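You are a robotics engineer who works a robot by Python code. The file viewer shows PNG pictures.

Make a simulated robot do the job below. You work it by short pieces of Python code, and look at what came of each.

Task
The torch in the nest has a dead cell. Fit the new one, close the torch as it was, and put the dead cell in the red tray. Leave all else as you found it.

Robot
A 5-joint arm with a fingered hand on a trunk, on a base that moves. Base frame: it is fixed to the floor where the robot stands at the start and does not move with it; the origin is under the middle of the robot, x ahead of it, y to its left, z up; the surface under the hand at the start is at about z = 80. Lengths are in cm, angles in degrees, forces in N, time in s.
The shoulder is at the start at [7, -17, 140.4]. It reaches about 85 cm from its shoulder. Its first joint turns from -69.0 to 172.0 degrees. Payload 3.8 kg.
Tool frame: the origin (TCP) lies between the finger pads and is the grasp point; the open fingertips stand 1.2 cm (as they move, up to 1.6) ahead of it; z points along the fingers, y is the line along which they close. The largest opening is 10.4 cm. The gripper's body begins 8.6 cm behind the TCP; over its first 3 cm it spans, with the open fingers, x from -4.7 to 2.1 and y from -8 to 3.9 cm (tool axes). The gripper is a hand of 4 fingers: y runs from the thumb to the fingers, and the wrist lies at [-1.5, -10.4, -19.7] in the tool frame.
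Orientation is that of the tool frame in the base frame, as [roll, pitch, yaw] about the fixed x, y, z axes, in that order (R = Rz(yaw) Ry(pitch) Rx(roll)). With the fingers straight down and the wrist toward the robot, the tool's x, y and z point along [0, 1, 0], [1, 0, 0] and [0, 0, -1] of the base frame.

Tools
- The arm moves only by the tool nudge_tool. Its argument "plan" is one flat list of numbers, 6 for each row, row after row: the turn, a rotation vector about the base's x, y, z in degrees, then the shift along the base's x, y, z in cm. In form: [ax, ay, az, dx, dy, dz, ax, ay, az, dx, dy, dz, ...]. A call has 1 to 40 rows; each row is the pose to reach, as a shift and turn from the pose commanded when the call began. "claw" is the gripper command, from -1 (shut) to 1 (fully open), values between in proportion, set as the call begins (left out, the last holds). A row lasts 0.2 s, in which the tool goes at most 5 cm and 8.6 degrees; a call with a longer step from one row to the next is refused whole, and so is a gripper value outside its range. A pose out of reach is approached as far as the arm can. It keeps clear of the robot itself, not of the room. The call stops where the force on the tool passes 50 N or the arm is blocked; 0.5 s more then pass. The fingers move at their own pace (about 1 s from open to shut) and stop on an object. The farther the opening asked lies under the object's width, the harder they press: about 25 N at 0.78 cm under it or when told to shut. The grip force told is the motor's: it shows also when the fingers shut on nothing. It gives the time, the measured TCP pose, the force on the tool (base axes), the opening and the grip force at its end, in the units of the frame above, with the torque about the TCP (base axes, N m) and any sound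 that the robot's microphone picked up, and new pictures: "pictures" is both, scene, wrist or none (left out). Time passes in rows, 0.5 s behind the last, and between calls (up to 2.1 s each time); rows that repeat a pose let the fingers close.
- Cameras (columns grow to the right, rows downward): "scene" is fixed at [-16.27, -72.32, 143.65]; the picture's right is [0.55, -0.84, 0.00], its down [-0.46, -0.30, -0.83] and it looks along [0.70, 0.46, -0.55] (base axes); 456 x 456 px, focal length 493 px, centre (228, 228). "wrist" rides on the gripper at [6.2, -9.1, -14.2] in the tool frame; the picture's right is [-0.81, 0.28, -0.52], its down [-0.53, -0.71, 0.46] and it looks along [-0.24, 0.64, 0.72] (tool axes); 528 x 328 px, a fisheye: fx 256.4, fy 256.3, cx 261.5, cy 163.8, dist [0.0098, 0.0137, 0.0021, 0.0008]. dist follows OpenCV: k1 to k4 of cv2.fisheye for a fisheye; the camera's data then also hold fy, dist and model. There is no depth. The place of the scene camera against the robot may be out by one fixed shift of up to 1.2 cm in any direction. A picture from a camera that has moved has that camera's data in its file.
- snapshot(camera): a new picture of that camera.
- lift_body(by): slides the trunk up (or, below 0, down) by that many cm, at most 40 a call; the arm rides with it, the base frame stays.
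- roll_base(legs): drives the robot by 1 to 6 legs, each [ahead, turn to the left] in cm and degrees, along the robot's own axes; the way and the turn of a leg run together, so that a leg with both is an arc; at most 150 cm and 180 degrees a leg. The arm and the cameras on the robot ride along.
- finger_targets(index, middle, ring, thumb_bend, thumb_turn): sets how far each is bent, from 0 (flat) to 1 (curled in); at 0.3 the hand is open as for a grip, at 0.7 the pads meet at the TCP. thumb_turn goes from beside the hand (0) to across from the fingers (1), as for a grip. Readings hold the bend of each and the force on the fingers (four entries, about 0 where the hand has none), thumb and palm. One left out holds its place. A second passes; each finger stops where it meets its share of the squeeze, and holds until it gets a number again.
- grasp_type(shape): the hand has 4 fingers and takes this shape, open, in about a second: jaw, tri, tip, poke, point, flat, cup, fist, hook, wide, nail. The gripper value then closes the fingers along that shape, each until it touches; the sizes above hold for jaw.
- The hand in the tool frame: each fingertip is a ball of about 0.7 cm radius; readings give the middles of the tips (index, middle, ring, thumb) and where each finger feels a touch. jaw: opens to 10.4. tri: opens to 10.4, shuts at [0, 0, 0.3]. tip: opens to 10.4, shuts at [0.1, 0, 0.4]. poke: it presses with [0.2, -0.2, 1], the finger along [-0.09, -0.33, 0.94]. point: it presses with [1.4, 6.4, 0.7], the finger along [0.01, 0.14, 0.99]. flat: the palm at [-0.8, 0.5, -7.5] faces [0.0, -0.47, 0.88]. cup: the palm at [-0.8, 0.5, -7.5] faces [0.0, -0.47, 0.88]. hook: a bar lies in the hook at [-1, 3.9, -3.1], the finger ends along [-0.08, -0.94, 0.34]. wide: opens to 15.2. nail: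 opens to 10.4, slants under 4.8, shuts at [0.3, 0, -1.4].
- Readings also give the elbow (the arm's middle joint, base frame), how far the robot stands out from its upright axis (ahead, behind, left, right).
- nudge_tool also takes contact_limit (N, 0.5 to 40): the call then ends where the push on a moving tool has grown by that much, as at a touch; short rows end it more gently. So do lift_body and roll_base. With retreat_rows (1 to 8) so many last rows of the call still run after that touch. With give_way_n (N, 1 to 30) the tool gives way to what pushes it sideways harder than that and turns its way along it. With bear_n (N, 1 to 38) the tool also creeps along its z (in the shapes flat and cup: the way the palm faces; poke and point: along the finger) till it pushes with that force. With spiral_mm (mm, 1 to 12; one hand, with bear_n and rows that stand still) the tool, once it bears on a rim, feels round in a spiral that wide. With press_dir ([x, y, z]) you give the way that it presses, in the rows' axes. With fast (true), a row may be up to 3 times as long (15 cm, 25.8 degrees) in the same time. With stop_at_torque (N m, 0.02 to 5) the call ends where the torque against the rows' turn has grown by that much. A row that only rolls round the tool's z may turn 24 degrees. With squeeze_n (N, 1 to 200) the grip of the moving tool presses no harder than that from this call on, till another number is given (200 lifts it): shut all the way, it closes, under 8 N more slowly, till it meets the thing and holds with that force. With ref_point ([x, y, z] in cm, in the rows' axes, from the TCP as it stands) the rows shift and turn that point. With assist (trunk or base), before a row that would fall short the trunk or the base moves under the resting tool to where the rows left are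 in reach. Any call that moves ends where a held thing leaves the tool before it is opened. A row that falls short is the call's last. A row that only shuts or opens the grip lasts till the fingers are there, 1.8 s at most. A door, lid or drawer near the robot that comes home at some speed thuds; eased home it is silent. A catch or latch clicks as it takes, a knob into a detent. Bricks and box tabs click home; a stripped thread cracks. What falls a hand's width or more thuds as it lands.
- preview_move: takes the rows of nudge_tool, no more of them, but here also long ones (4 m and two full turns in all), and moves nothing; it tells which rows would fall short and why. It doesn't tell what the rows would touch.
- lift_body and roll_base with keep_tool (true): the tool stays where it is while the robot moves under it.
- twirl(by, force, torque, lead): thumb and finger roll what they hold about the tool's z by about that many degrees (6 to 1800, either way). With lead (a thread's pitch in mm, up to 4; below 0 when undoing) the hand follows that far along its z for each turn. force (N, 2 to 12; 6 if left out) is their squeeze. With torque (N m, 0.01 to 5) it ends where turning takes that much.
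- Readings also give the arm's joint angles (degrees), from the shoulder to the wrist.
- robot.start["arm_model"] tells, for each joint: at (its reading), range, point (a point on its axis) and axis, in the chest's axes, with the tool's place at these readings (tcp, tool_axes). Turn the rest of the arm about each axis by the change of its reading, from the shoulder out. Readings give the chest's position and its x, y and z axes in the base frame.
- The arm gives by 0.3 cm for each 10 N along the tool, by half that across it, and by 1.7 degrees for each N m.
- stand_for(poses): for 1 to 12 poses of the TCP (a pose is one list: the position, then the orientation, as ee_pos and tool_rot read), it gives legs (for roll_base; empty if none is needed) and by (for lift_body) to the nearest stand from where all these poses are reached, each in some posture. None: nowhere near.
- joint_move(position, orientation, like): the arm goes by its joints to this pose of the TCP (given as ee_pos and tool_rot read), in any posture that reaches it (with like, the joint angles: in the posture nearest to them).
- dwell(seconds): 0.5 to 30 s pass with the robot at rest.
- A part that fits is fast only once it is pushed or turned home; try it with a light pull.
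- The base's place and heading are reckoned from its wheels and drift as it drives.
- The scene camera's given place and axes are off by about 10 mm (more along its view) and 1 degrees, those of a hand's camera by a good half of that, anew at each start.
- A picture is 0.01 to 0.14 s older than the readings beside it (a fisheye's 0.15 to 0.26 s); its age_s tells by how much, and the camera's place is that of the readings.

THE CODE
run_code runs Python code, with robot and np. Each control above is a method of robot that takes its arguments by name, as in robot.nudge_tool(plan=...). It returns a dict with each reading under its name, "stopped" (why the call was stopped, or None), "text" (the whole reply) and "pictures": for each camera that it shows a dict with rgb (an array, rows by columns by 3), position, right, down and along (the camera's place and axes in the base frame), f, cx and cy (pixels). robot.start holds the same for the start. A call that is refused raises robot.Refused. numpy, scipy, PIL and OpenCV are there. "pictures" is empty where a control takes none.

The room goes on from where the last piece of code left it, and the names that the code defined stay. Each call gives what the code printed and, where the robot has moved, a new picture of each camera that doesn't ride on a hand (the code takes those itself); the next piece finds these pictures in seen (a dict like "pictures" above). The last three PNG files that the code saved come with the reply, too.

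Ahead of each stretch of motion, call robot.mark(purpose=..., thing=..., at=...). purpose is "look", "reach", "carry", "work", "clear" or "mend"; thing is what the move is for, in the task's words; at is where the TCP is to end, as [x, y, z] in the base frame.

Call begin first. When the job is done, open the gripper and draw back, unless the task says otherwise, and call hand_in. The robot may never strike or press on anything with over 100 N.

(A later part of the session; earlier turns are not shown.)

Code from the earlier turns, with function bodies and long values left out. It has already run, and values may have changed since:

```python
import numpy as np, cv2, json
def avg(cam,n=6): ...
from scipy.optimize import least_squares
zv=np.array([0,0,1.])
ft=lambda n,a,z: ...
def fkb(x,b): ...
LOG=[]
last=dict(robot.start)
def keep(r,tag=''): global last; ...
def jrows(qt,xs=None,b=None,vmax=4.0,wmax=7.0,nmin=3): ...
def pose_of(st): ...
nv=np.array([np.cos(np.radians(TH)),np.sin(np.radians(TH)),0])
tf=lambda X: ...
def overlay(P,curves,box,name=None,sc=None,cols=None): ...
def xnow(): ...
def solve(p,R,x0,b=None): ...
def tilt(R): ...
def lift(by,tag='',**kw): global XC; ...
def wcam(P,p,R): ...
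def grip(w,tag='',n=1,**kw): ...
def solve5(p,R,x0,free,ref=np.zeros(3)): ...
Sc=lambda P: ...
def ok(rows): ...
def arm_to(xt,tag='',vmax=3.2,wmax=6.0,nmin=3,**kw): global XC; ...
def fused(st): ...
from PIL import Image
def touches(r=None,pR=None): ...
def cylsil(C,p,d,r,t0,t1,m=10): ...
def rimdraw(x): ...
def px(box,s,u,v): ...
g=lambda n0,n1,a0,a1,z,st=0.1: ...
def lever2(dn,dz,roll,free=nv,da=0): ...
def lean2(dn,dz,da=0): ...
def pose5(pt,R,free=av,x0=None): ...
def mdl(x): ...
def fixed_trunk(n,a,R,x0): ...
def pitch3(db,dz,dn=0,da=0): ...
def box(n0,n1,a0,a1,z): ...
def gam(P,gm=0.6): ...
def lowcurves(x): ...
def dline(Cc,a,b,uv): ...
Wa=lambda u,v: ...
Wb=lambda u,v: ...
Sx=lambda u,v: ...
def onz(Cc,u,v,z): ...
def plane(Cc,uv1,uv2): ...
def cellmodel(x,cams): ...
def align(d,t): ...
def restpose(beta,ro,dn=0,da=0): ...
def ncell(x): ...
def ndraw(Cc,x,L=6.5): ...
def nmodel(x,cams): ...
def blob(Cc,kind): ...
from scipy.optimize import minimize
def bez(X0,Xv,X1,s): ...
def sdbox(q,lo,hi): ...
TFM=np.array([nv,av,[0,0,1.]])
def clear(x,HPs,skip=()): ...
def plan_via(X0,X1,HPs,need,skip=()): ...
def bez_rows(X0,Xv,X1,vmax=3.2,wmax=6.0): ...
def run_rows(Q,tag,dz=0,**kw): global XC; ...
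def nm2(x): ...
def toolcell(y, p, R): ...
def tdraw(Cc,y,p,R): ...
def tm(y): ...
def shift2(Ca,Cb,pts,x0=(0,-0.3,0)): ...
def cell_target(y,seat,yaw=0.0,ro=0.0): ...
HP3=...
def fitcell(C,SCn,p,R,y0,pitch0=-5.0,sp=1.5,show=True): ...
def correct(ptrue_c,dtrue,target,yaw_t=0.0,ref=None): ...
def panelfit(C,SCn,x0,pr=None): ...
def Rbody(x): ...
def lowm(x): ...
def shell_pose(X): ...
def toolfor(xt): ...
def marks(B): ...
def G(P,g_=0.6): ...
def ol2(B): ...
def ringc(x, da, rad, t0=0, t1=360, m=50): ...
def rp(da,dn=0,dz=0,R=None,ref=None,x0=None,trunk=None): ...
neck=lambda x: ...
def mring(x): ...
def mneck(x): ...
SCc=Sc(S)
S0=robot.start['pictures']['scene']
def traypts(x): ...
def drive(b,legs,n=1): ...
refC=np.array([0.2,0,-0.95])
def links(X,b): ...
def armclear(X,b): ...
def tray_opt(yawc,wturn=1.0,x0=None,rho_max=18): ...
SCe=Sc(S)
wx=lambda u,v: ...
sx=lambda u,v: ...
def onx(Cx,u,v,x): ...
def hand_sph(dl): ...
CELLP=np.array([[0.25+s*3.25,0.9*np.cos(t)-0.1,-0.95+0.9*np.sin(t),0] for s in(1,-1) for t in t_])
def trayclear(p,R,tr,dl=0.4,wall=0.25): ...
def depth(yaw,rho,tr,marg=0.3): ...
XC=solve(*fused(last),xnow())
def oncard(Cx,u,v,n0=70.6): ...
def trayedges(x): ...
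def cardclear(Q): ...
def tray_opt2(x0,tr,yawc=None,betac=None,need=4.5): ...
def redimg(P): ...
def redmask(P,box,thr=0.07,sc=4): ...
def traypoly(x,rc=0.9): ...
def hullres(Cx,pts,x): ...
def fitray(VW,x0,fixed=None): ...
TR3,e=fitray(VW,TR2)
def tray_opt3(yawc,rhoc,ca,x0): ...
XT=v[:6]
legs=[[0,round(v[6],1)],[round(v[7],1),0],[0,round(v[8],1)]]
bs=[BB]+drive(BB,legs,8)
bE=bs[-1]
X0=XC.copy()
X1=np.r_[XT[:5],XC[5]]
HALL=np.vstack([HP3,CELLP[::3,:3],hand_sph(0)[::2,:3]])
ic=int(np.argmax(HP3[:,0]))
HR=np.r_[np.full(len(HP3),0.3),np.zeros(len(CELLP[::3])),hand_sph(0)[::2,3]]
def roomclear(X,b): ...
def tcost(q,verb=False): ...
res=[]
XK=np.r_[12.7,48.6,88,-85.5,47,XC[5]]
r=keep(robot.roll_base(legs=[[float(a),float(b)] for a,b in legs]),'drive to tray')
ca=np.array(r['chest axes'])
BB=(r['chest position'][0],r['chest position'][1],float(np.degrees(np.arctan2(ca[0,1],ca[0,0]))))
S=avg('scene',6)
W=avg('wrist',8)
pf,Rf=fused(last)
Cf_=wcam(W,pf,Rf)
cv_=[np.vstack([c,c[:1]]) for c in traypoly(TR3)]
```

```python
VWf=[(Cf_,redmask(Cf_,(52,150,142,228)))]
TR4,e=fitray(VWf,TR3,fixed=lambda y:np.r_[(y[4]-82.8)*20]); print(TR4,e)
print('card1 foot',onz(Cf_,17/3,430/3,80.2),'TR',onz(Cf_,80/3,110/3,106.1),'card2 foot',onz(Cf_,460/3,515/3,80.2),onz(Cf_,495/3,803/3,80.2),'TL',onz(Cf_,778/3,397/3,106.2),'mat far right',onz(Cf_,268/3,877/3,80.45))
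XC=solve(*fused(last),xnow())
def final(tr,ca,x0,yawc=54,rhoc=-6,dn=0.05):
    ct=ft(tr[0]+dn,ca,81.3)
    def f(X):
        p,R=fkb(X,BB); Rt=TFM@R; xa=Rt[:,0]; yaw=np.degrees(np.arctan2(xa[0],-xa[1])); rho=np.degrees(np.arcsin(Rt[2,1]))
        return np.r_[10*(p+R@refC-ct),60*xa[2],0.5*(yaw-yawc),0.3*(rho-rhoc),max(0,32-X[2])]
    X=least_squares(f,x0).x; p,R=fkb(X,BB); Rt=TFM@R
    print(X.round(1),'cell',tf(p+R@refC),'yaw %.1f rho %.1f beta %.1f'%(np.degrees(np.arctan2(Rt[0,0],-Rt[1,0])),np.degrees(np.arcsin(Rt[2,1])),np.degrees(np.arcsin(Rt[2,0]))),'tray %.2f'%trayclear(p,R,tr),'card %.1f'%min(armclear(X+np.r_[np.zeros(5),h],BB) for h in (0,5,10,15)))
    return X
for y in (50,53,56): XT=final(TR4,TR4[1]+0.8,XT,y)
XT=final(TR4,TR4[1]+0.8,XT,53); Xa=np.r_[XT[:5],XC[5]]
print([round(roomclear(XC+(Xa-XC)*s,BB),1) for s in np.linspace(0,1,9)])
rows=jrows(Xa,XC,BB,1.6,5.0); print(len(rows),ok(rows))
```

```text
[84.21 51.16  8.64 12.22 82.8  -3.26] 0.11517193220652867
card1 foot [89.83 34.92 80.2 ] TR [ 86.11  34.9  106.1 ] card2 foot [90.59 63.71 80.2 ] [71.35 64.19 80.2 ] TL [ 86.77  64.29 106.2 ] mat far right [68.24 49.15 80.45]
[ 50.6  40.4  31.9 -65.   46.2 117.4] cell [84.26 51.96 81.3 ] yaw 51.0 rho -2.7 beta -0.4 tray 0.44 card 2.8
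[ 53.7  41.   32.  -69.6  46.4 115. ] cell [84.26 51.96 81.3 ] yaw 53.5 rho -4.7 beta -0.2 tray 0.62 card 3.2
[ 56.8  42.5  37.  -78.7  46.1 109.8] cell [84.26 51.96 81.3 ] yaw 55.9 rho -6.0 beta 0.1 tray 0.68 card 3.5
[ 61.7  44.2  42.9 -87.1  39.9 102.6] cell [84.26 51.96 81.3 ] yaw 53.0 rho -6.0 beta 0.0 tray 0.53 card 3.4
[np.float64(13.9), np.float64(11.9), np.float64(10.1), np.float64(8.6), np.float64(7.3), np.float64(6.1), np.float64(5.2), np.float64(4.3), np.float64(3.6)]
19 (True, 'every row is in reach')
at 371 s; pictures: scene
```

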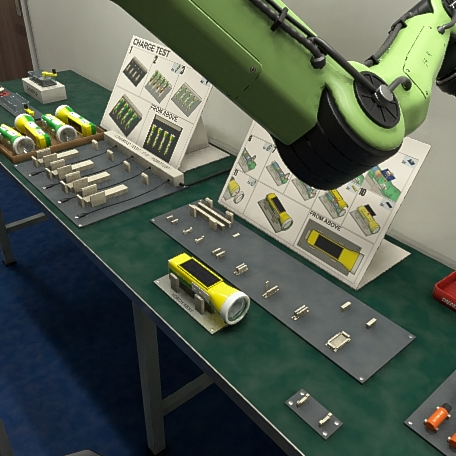

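```python
def final(tr,ca,x0,yawc=54,rhoc=-6,dn=0.05,zc=113):
    ct=ft(tr[0]+dn,ca,81.3)
    def f(X):
        p,R=fkb(X,BB); Rt=TFM@R; xa=Rt[:,0]; yaw=np.degrees(np.arctan2(xa[0],-xa[1])); rho=np.degrees(np.arcsin(Rt[2,1]))
        return np.r_[10*(p+R@refC-ct),60*xa[2],0.3*(yaw-yawc),0.2*(rho-rhoc),max(0,32-X[2]),0.3*(X[5]-zc)]
    X=least_squares(f,x0).x; p,R=fkb(X,BB); Rt=TFM@R
    print(X.round(1),'cell',tf(p+R@refC),'yaw %.1f rho %.1f beta %.1f'%(np.degrees(np.arctan2(Rt[0,0],-Rt[1,0])),np.degrees(np.arcsin(Rt[2,1])),np.degrees(np.arcsin(Rt[2,0]))),'tray %.2f'%trayclear(p,R,tr),'card %.1f'%min(armclear(X+np.r_[np.zeros(5),h],BB) for h in (0,5,10,15)))
    return X
XT=final(TR4,TR4[1]+1.0,np.r_[55,42,34,-74,46,112.5],55,-6); Xa=np.r_[XT[:5],XC[5]]
r=arm_to(Xa,'over tray',vmax=1.6,wmax=5.0,pictures='none'); print(xnow())
W=avg('wrist',8); pg,Rg_=fused(last); Cg_=wcam(W,pg,Rg_)
cv_=[np.vstack([c,c[:1]]) for c in traypoly(TR4)]
drop=tf(pg+Rg_@refC)[2]-81.3
cv_+=[c-zv*drop for c in cylsil(Cg_,pg+Rg_@refC,Rg_[:,0],0.9,-3.25,3.25)]
overlay(G(Cg_,0.8),cv_,(0,0,528,328),'w.png',3,[(0,255,255)]*2+[(255,255,0)]*2)
```

```text
[ 56.   41.7  32.1 -72.8  46.2 113. ] cell [84.26 52.16 81.3 ] yaw 55.0 rho -6.0 beta -0.0 tray 0.62 card 3.6
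preview ok for dz [-0.8, -0.5, -0.25, 0, 0.25, 0.5, 0.8]
[over tray] t=374.4 stop=None cmd [ 84.04  52.19 114.79] [ 5.53  2.87 54.99] meas [ 84.03  52.14 114.77] [ 5.32  2.46 54.92] F(n,a,z) [-0.49  0.86 -0.3 ] T [-0.04  0.    0.02] w 0.93 gf 15.7 chest 147.43
     tips [[0.27, 1.12, -1.31], [-0.73, -0.18, -5.91], [-2.49, -0.38, -6.58], [0.22, -1.5, -1.47]] ff [14.4, 0.1, 0.0, 0.0, 13.1, 0.0] {'touch': [[0.16, 0.74, -0.88], None, None, [0.19, -0.92, -1.0]], "joints allow a turn about the tool's z of": [0.0, 0.0]}
[ 55.    41.7   33.8  -73.6   46.6  147.43]
at 374 s; pictures: scene, w.png
```

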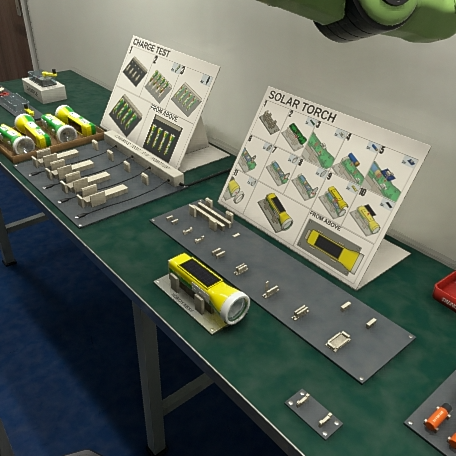

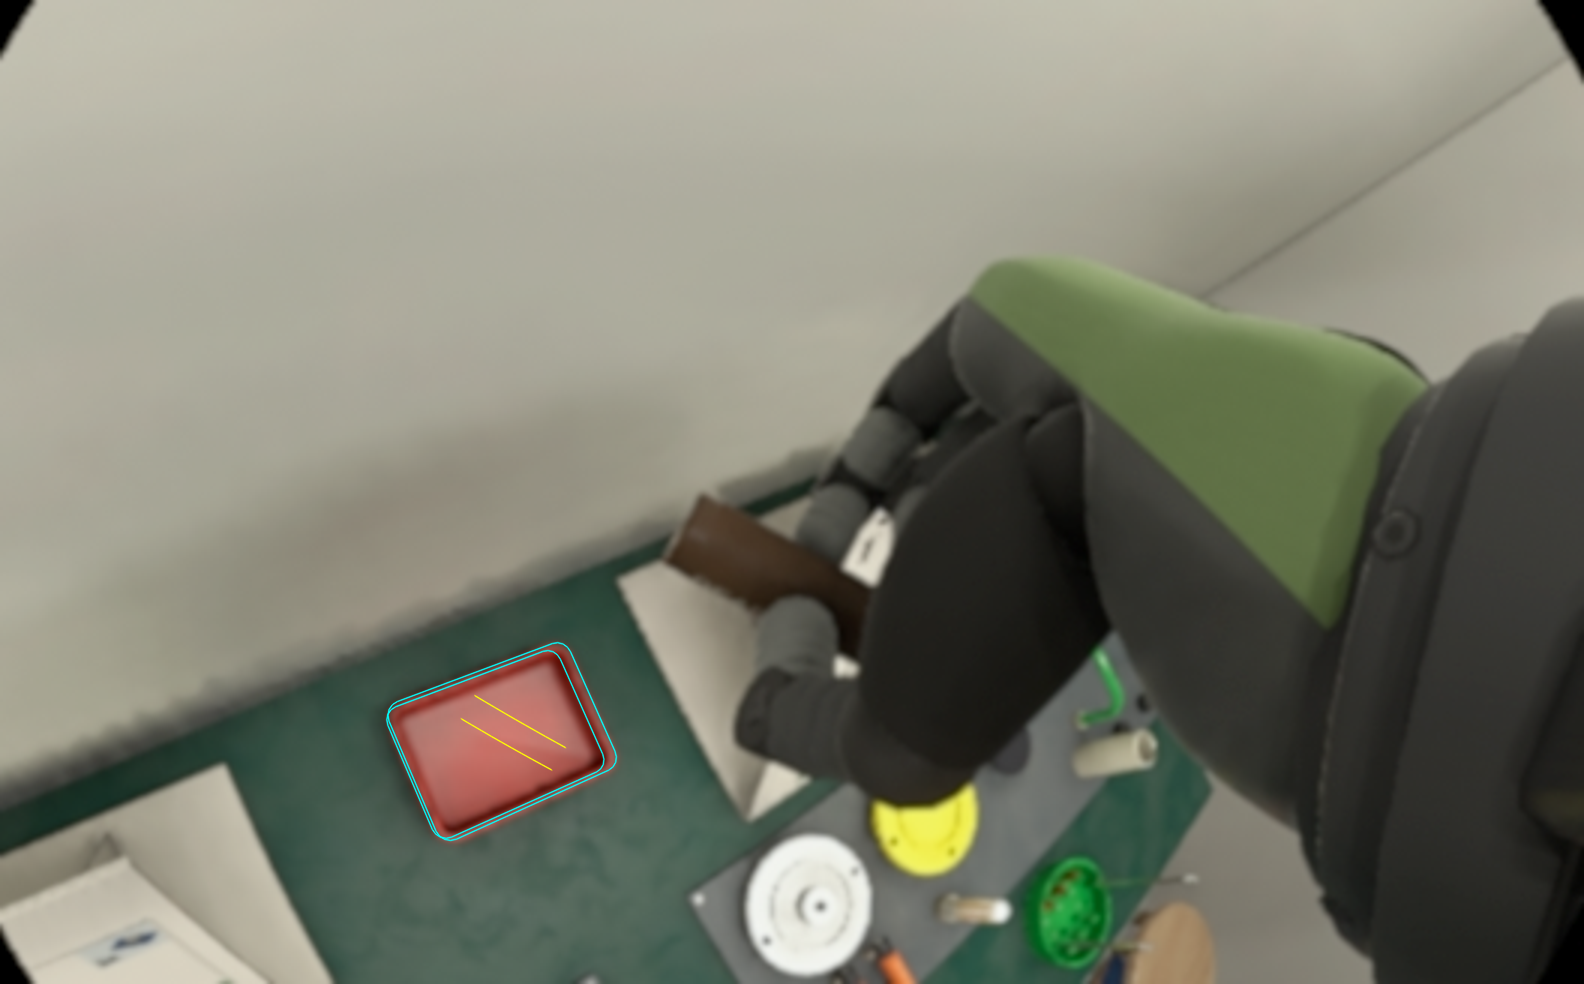

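```python
r=lift(-30.0,'down to tray 1'); 
W=avg('wrist',8); S=avg('scene',6); SCg=Sc(S); pg,Rg_=fused(last); Cg_=wcam(W,pg,Rg_)
cv_=[np.vstack([c,c[:1]]) for c in traypoly(TR4)]
drop=tf(pg+Rg_@refC)[2]-81.3; print(drop,[round(trayclear(pg-zv*h,Rg_,TR4),2) for h in np.linspace(0,drop,8)])
cv_+=[c-zv*drop for c in cylsil(Cg_,pg+Rg_@refC,Rg_[:,0],0.9,-3.25,3.25)]
overlay(G(Cg_,0.8),cv_,(110,90,370,310),'w.png',5,[(0,255,255)]*2+[(255,255,0)]*2)
```

```text
[down to tray 1] t=379.0 stop=None cmd [84.04 52.19 84.79] [ 5.53  2.87 54.99] meas [84.02 52.24 84.82] [ 5.26  2.51 54.93] F(n,a,z) [-1.08  1.34 -0.1 ] T [-0.02  0.01 -0.02] w 0.95 gf 16.2 chest 117.73
     tips [[0.27, 1.12, -1.31], [-0.73, -0.18, -5.91], [-2.49, -0.38, -6.58], [0.22, -1.5, -1.47]] ff [14.6, 0.1, 0.0, 0.0, 13.4, 0.0] {'touch': [[0.18, 0.85, -0.93], None, None, [0.24, -0.94, -0.99]]}
4.46764973026643 [np.float64(2.47), np.float64(1.94), np.float64(1.5), np.float64(1.13), np.float64(0.95), np.float64(0.89), np.float64(0.89), np.float64(0.65)]
at 379 s; pictures: scene, w.png
```

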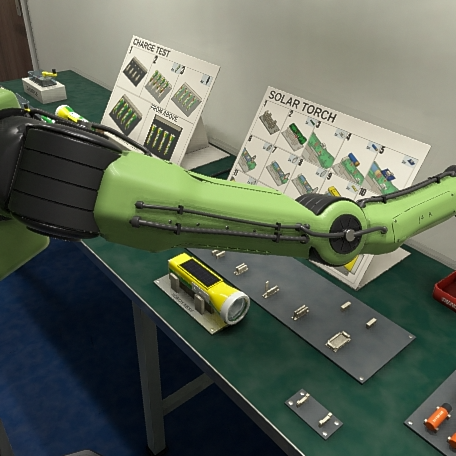

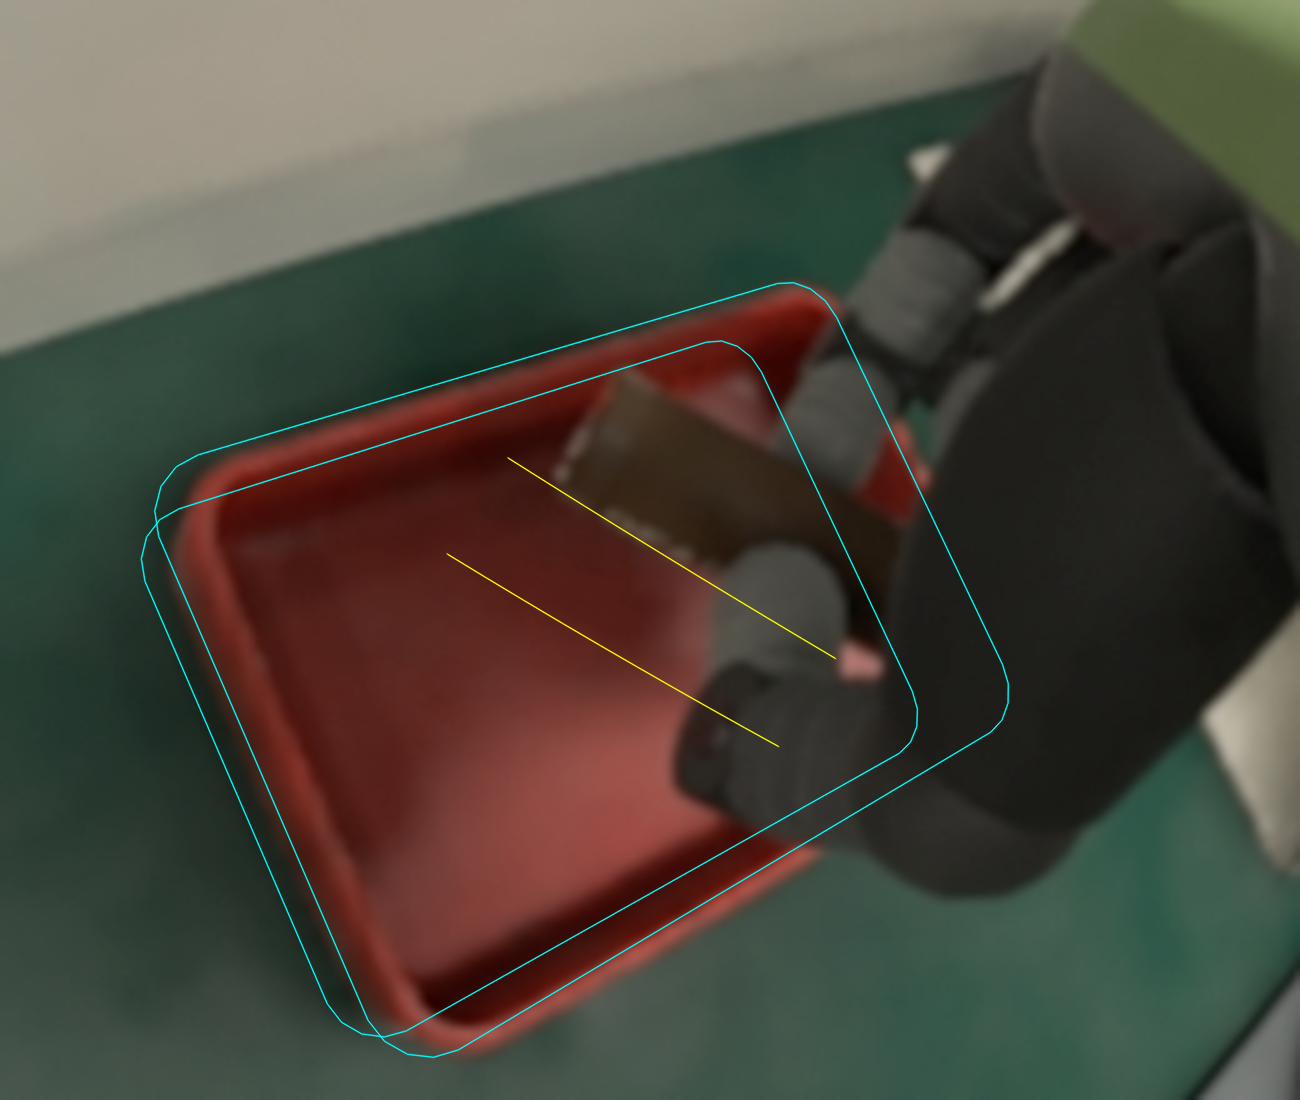

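```python
r=lift(-4.7,'down to tray 2',contact_limit=4); touches()
W=avg('wrist',6); pg,Rg_=fused(last); Cg_=wcam(W,pg,Rg_); print('cell',tf(pg+Rg_@refC))
overlay(G(Cg_,0.7),[],(110,90,370,310),'w.png',5)
```

```text
[down to tray 2] t=382.8 stop=the force on the tool changed by as much as was asked; the commanded pose is now the measured one cmd [84.04 52.19 84.79] [ 5.53  2.87 54.99] meas [84.18 52.11 80.24] [ 5.6   2.88 54.94] F(n,a,z) [-0.35  1.34  1.5 ] T [0.03 0.01 0.02] w 0.96 gf 15.9 chest 112.59
     tips [[0.29, 1.11, -1.45], [-0.73, -0.18, -5.91], [-2.49, -0.38, -6.58], [0.2, -1.5, -1.47]] ff [16.0, 0.0, 0.0, 0.0, 16.7, 0.0] {'touch': [[0.16, 0.85, -1.17], None, None, [0.1, -0.92, -1.09]]}
    I  16.0 N tip [85.14 52.98 81.56] off [-0.27 -0.16 -0.25]
    M   0.0 N tip [83.84 52.9  86.13] off None
    R   0.0 N tip [82.32 53.8  86.82] off None
    T  16.7 N tip [83.58 50.9  81.86] off [ 0.23  0.5  -0.44]
cell [84.4  52.08 81.18]
at 383 s; pictures: scene, w.png
```

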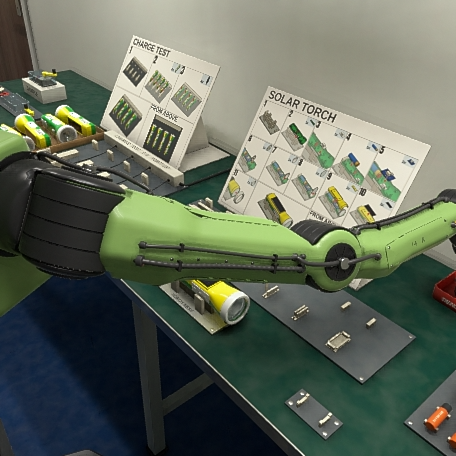

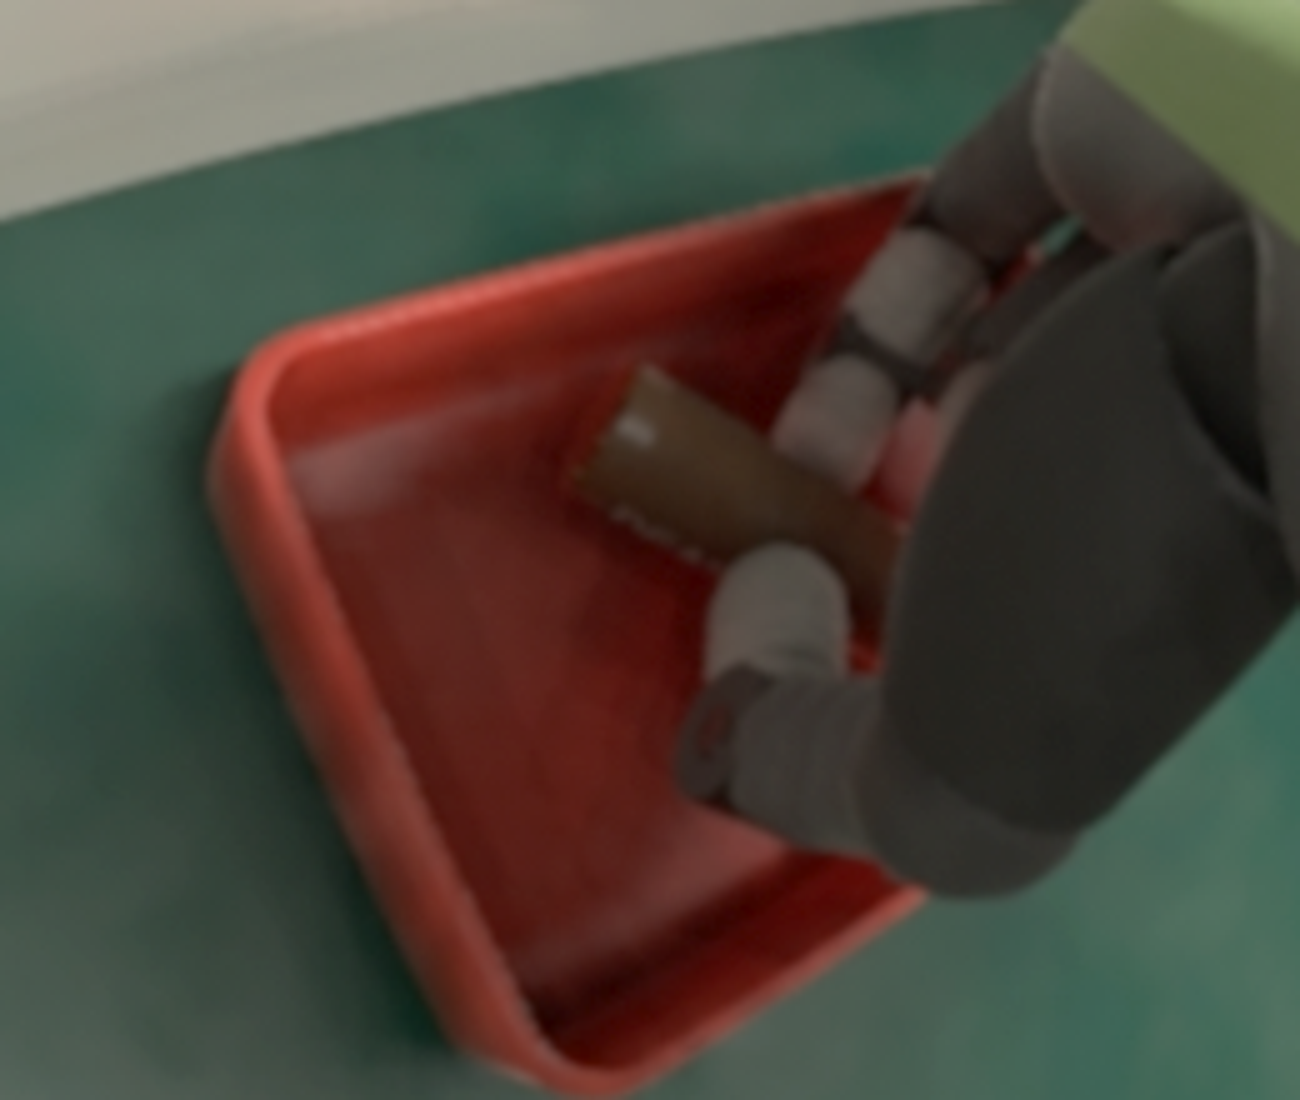

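```python
XC=solve(*fused(last),xnow()); print(XC,xnow())
robot.mark(purpose="clear",thing="dead cell",at=[float(v) for v in ft(84.1,52.1,110.0)])
r=grip(2.3,'release dead cell',n=1,pictures='none'); touches()
assert r['grip_force']<2.5
r=lift(30.0,'rise from tray')
if r['stopped']:
    XC=solve(*fused(last),xnow()); r=lift(110.2-tf(fused(last)[0])[2],'rise2')
W=avg('wrist',8); pg,Rg_=fused(last); Cg_=wcam(W,pg,Rg_)
overlay(G(Cg_,0.7),[np.vstack([c,c[:1]]) for c in traypoly(TR4)][:1],(60,150,300,328),'w.png',6,[(0,255,255)])
```

```text
[ 57.29  42.39  35.28 -77.    45.09 110.18] [ 56.2   41.8   32.5  -73.4   46.   112.59]
[release dead cell] t=384.4 stop=None cmd [84.18 52.11 80.24] [ 5.6   2.88 54.94] meas [84.03 52.2  80.22] [ 5.65  2.77 54.93] F(n,a,z) [-0.5   1.18  0.2 ] T [-0.01  0.05  0.02] w 2.52 gf 0.3 chest 112.59
     tips [[0.28, 2.02, -1.41], [-0.89, -0.23, -4.89], [-2.49, -0.68, -5.58], [0.32, -2.0, -1.51]] ff [0.5, 0.0, 0.0, 0.0, 0.0, 0.1] {'mean force': [-0.34, 0.56, 0.73], 'touch': [[0.42, 4.7, -3.14], None, None, None], "joints allow a turn about the tool's z of": [0.0, 0.0]}
    I   0.5 N tip [85.5  53.8  81.41] off [1.75 2.25 1.44]
    M   0.0 N tip [83.48 52.93 85.11] off None
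    R   0.0 N tip [81.96 53.54 85.84] off None
    T   0.0 N tip [83.25 50.51 81.93] off None
[rise from tray] t=389.1 stop=None cmd [ 84.18  52.11 110.24] [ 5.6   2.88 54.94] meas [ 84.08  52.19 110.27] [ 5.67  2.82 54.81] F(n,a,z) [-0.1   0.75  0.8 ] T [-0.01 -0.02 -0.03] w 2.38 gf 0.1 chest 142.79
     tips [[0.15, 1.94, -1.38], [-0.77, -0.29, -4.87], [-2.49, -0.68, -5.58], [0.32, -2.0, -1.51]] ff [0.1, 0.0, 0.0, 0.0, 0.0, 0.0] {}
at 389 s; pictures: scene, w.png
```

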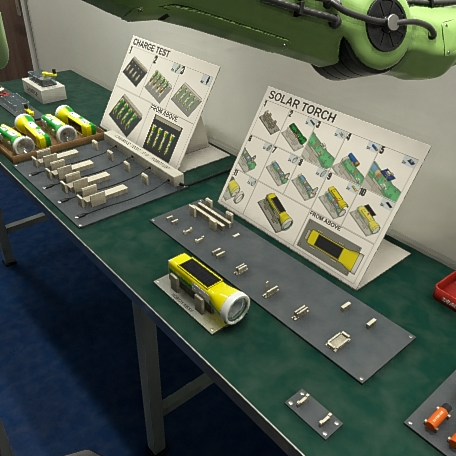

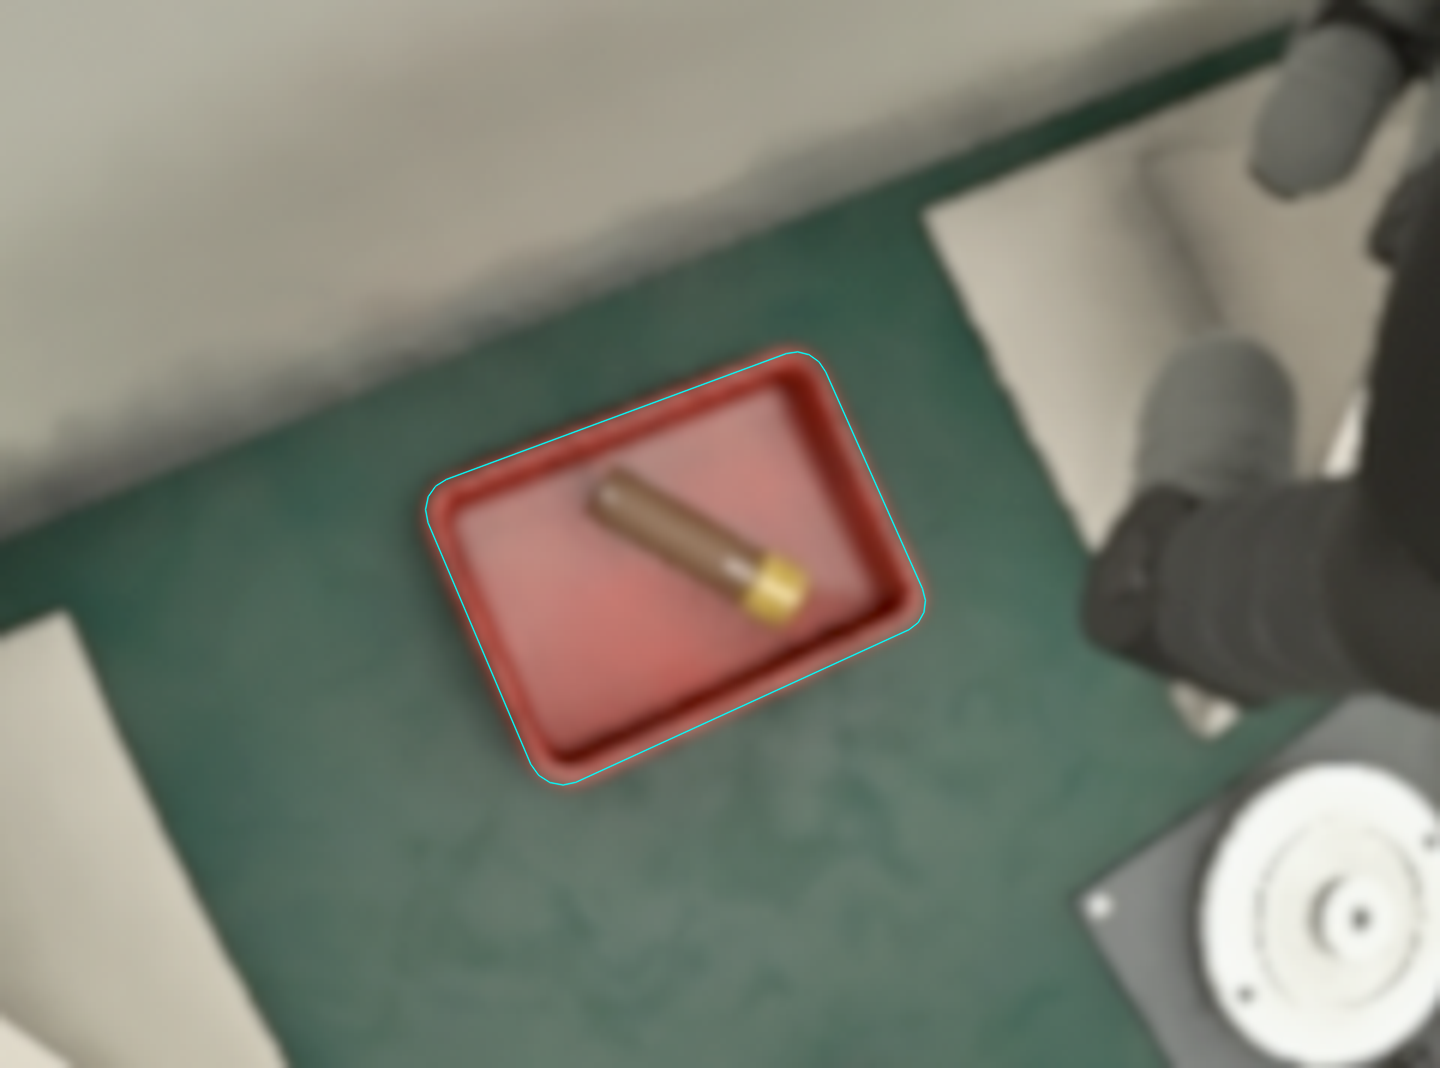

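```python
XC=solve(*fused(last),xnow()); XC=np.r_[XC[:5],XC[5]]
Xn=xnow(); XE=np.r_[5,47,98,-88,50,XC[5]]
print(XC,Xn,[round(roomclear(XC+(XE-XC)*s,BB),1) for s in np.linspace(0,1,9)],tf(fkb(XE,BB)[0]))
if abs(XC[5]-Xn[5])>0.4:
    XC=solve5(fused(last)[0],fused(last)[1],Xn,nv)[0]; XE[5]=XC[5]; print('resync',XC)
robot.mark(purpose="clear",thing="dead cell",at=[float(v) for v in fkb(XE,BB)[0]])
r=arm_to(XE,'draw back',vmax=2.0,wmax=6.0,claw=1.0,pictures='none')
S=avg('scene',8); W=avg('wrist',6)
a0=S0['rgb']; Image.fromarray(np.hstack([a0,S['rgb']])).resize((1824,912),Image.BICUBIC).save('cmp.png')
a0=np.array(Image.fromarray(S0['rgb']).crop((160,240,280,345)).resize((840,735),Image.BICUBIC)); a1=np.array(Image.fromarray(S['rgb']).crop((160,240,280,345)).resize((840,735),Image.BICUBIC))
Image.fromarray(np.hstack([a0,a1])).save('cmp2.png')
Image.fromarray(W['rgb']).resize((1320,820),Image.BICUBIC).save('w.png')
print([(l[0],round(l[1]['t']),l[1]['heard']) for l in LOG if l[1].get('heard')])
```

```text
[ 56.49  41.88  32.54 -73.68  45.67 142.31] [ 56.2   41.7   32.3  -73.2   45.9  142.79] [np.float64(3.6), np.float64(4.5), np.float64(5.5), np.float64(6.8), np.float64(8.3), np.float64(10.1), np.float64(12.3), np.float64(13.9), np.float64(14.3)] [ 69.9   47.53 105.37]
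resync [ 56.58  41.75  31.5  -72.74  45.76 142.79]
preview ok for dz [-0.8, -0.5, -0.25, 0, 0.25, 0.5, 0.8]
[draw back] t=392.8 stop=None cmd [ 69.9   47.53 105.85] [ -4.04 -20.31  30.57] meas [ 69.82  47.72 105.75] [ -4.37 -20.38  30.43] F(n,a,z) [ 0.48  0.59 -0.5 ] T [ 0.01 -0.01  0.01] w 9.92 gf 0.0 chest 142.68
     tips [[-0.03, 5.82, 0.18], [-0.77, -0.29, -4.87], [-2.49, -0.68, -5.58], [0.0, -5.89, 0.15]] ff [0.1, 0.1, 0.0, 0.1, 0.1, 0.0] {"joints allow a turn about the tool's z of": [0.0, 0.0]}
[('pull3', 29, 'pop'), ('lever up', 106, 'pop'), ('ring back', 204, 'pop'), ('press cell', 281, 'snap'), ('shell_down3', 307, 'snap'), ('bezel push', 334, 'snap')]
at 393 s; pictures: scene, cmp.png, cmp2.png, w.png
```

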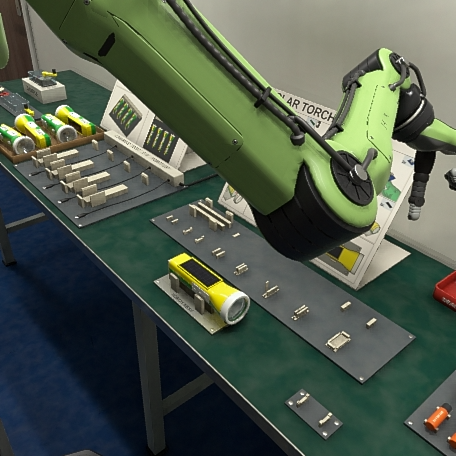

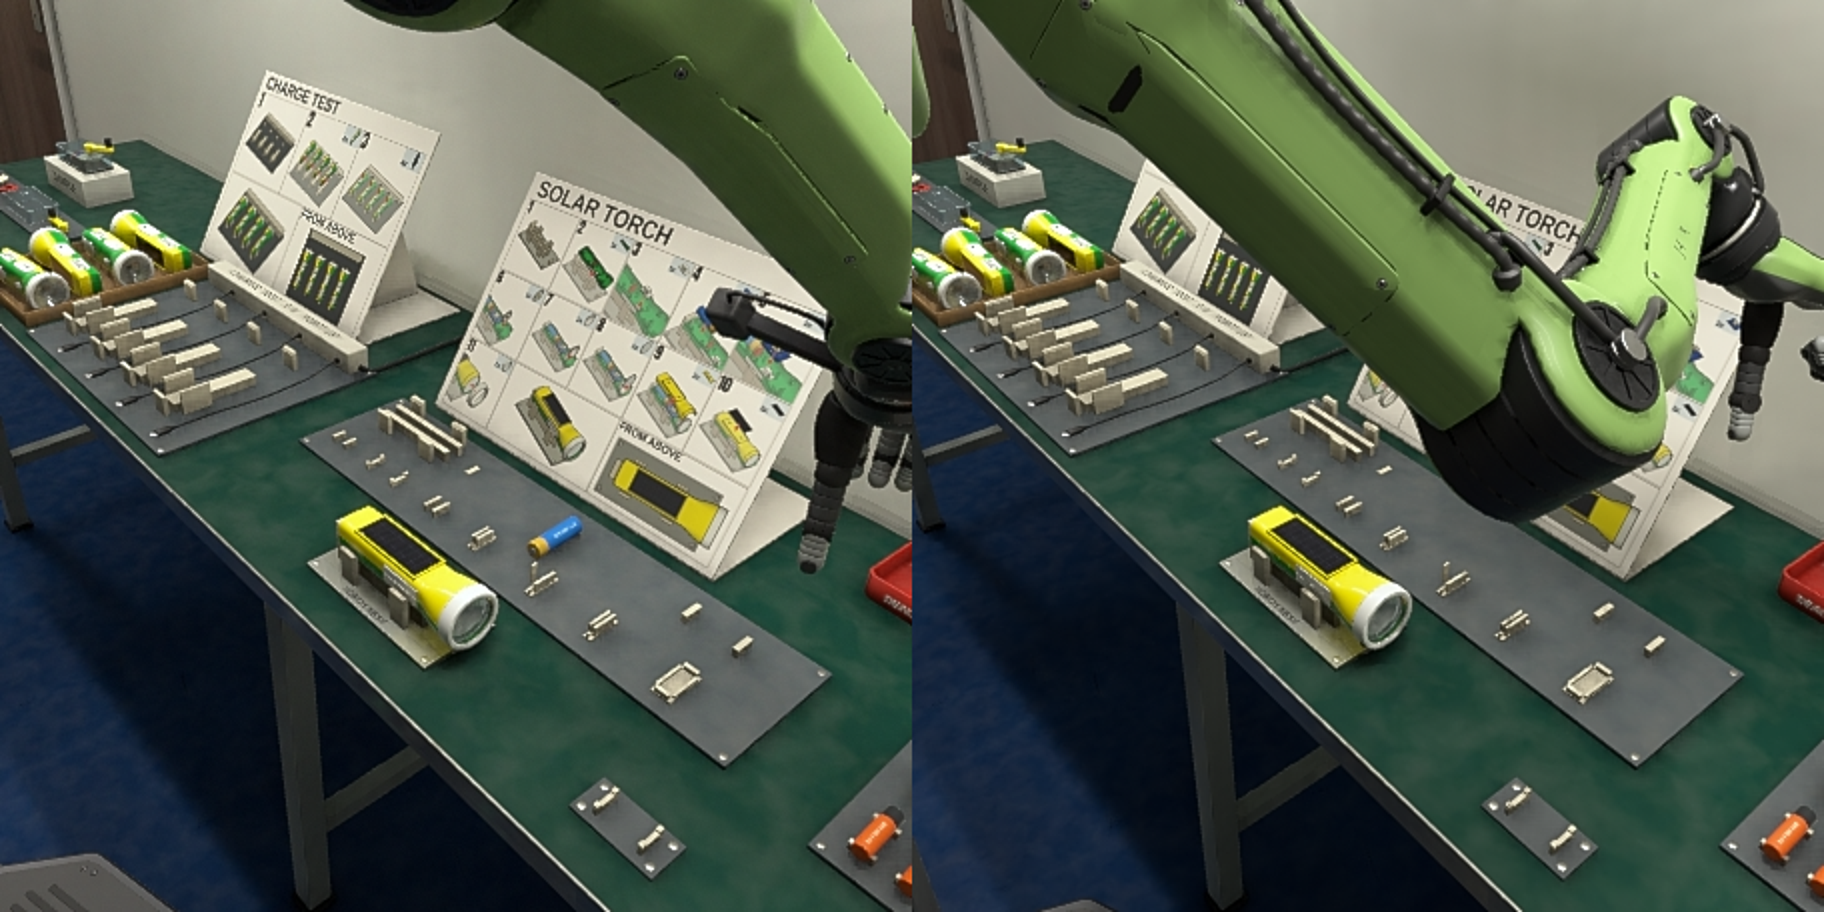

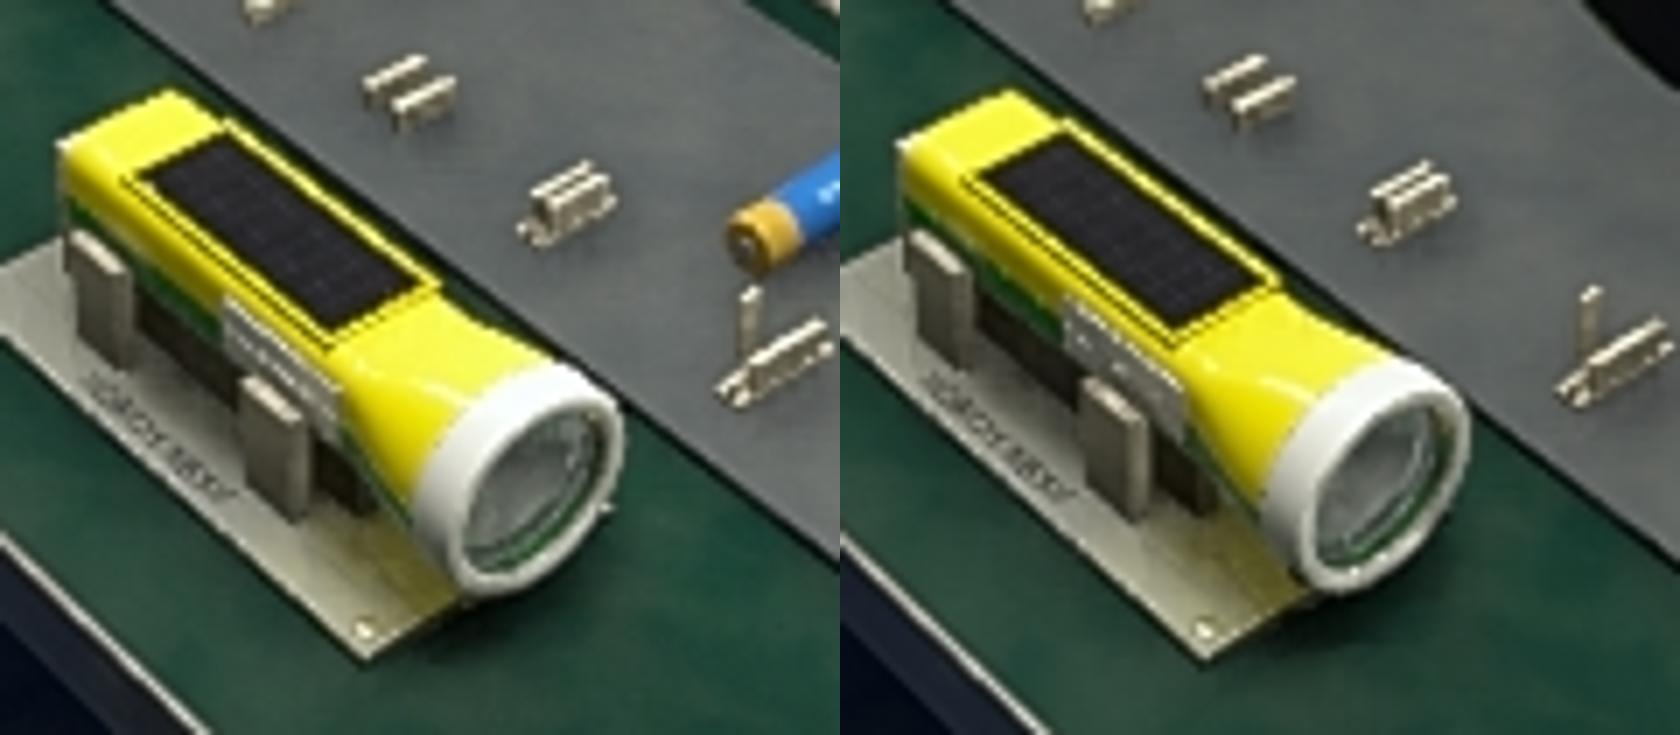

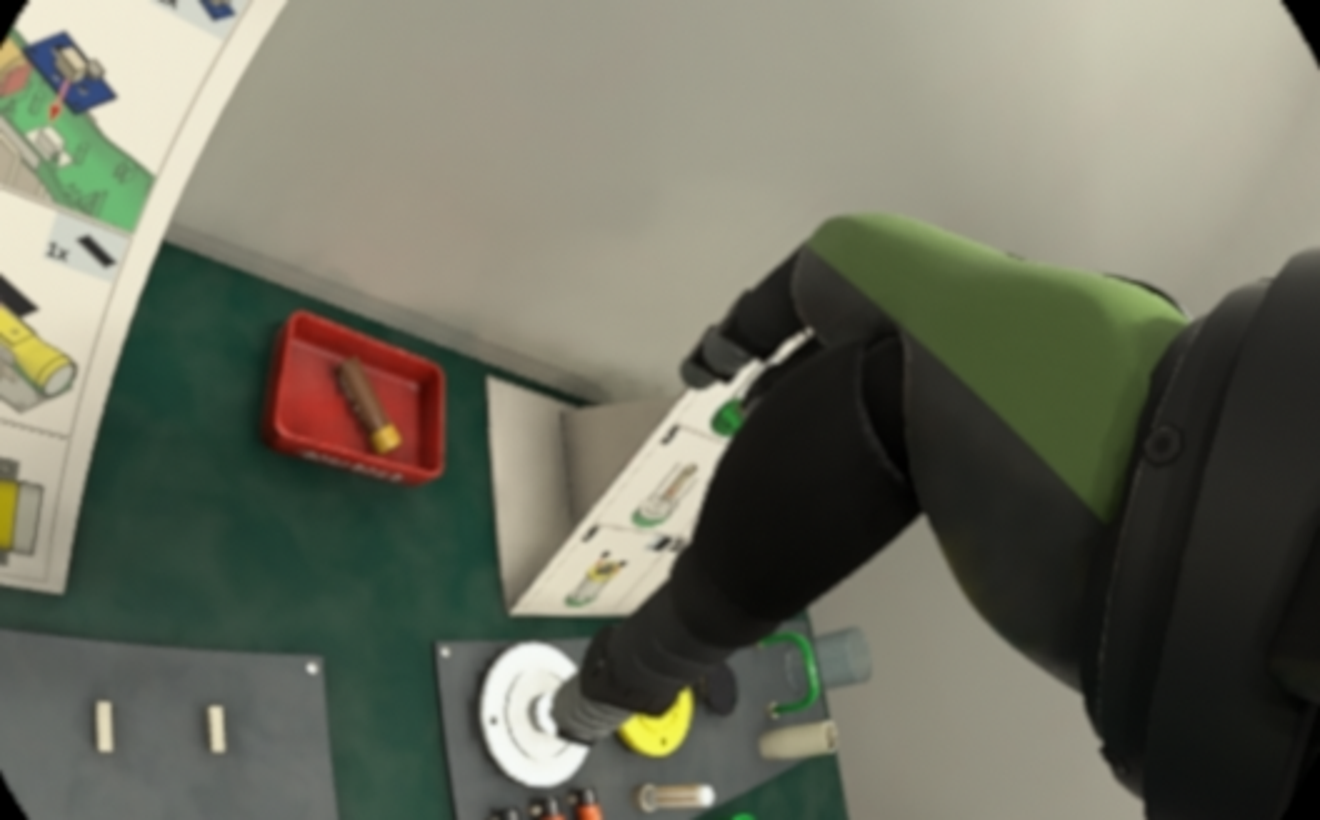

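Request:
hand_in()

```text
Handed in.
```

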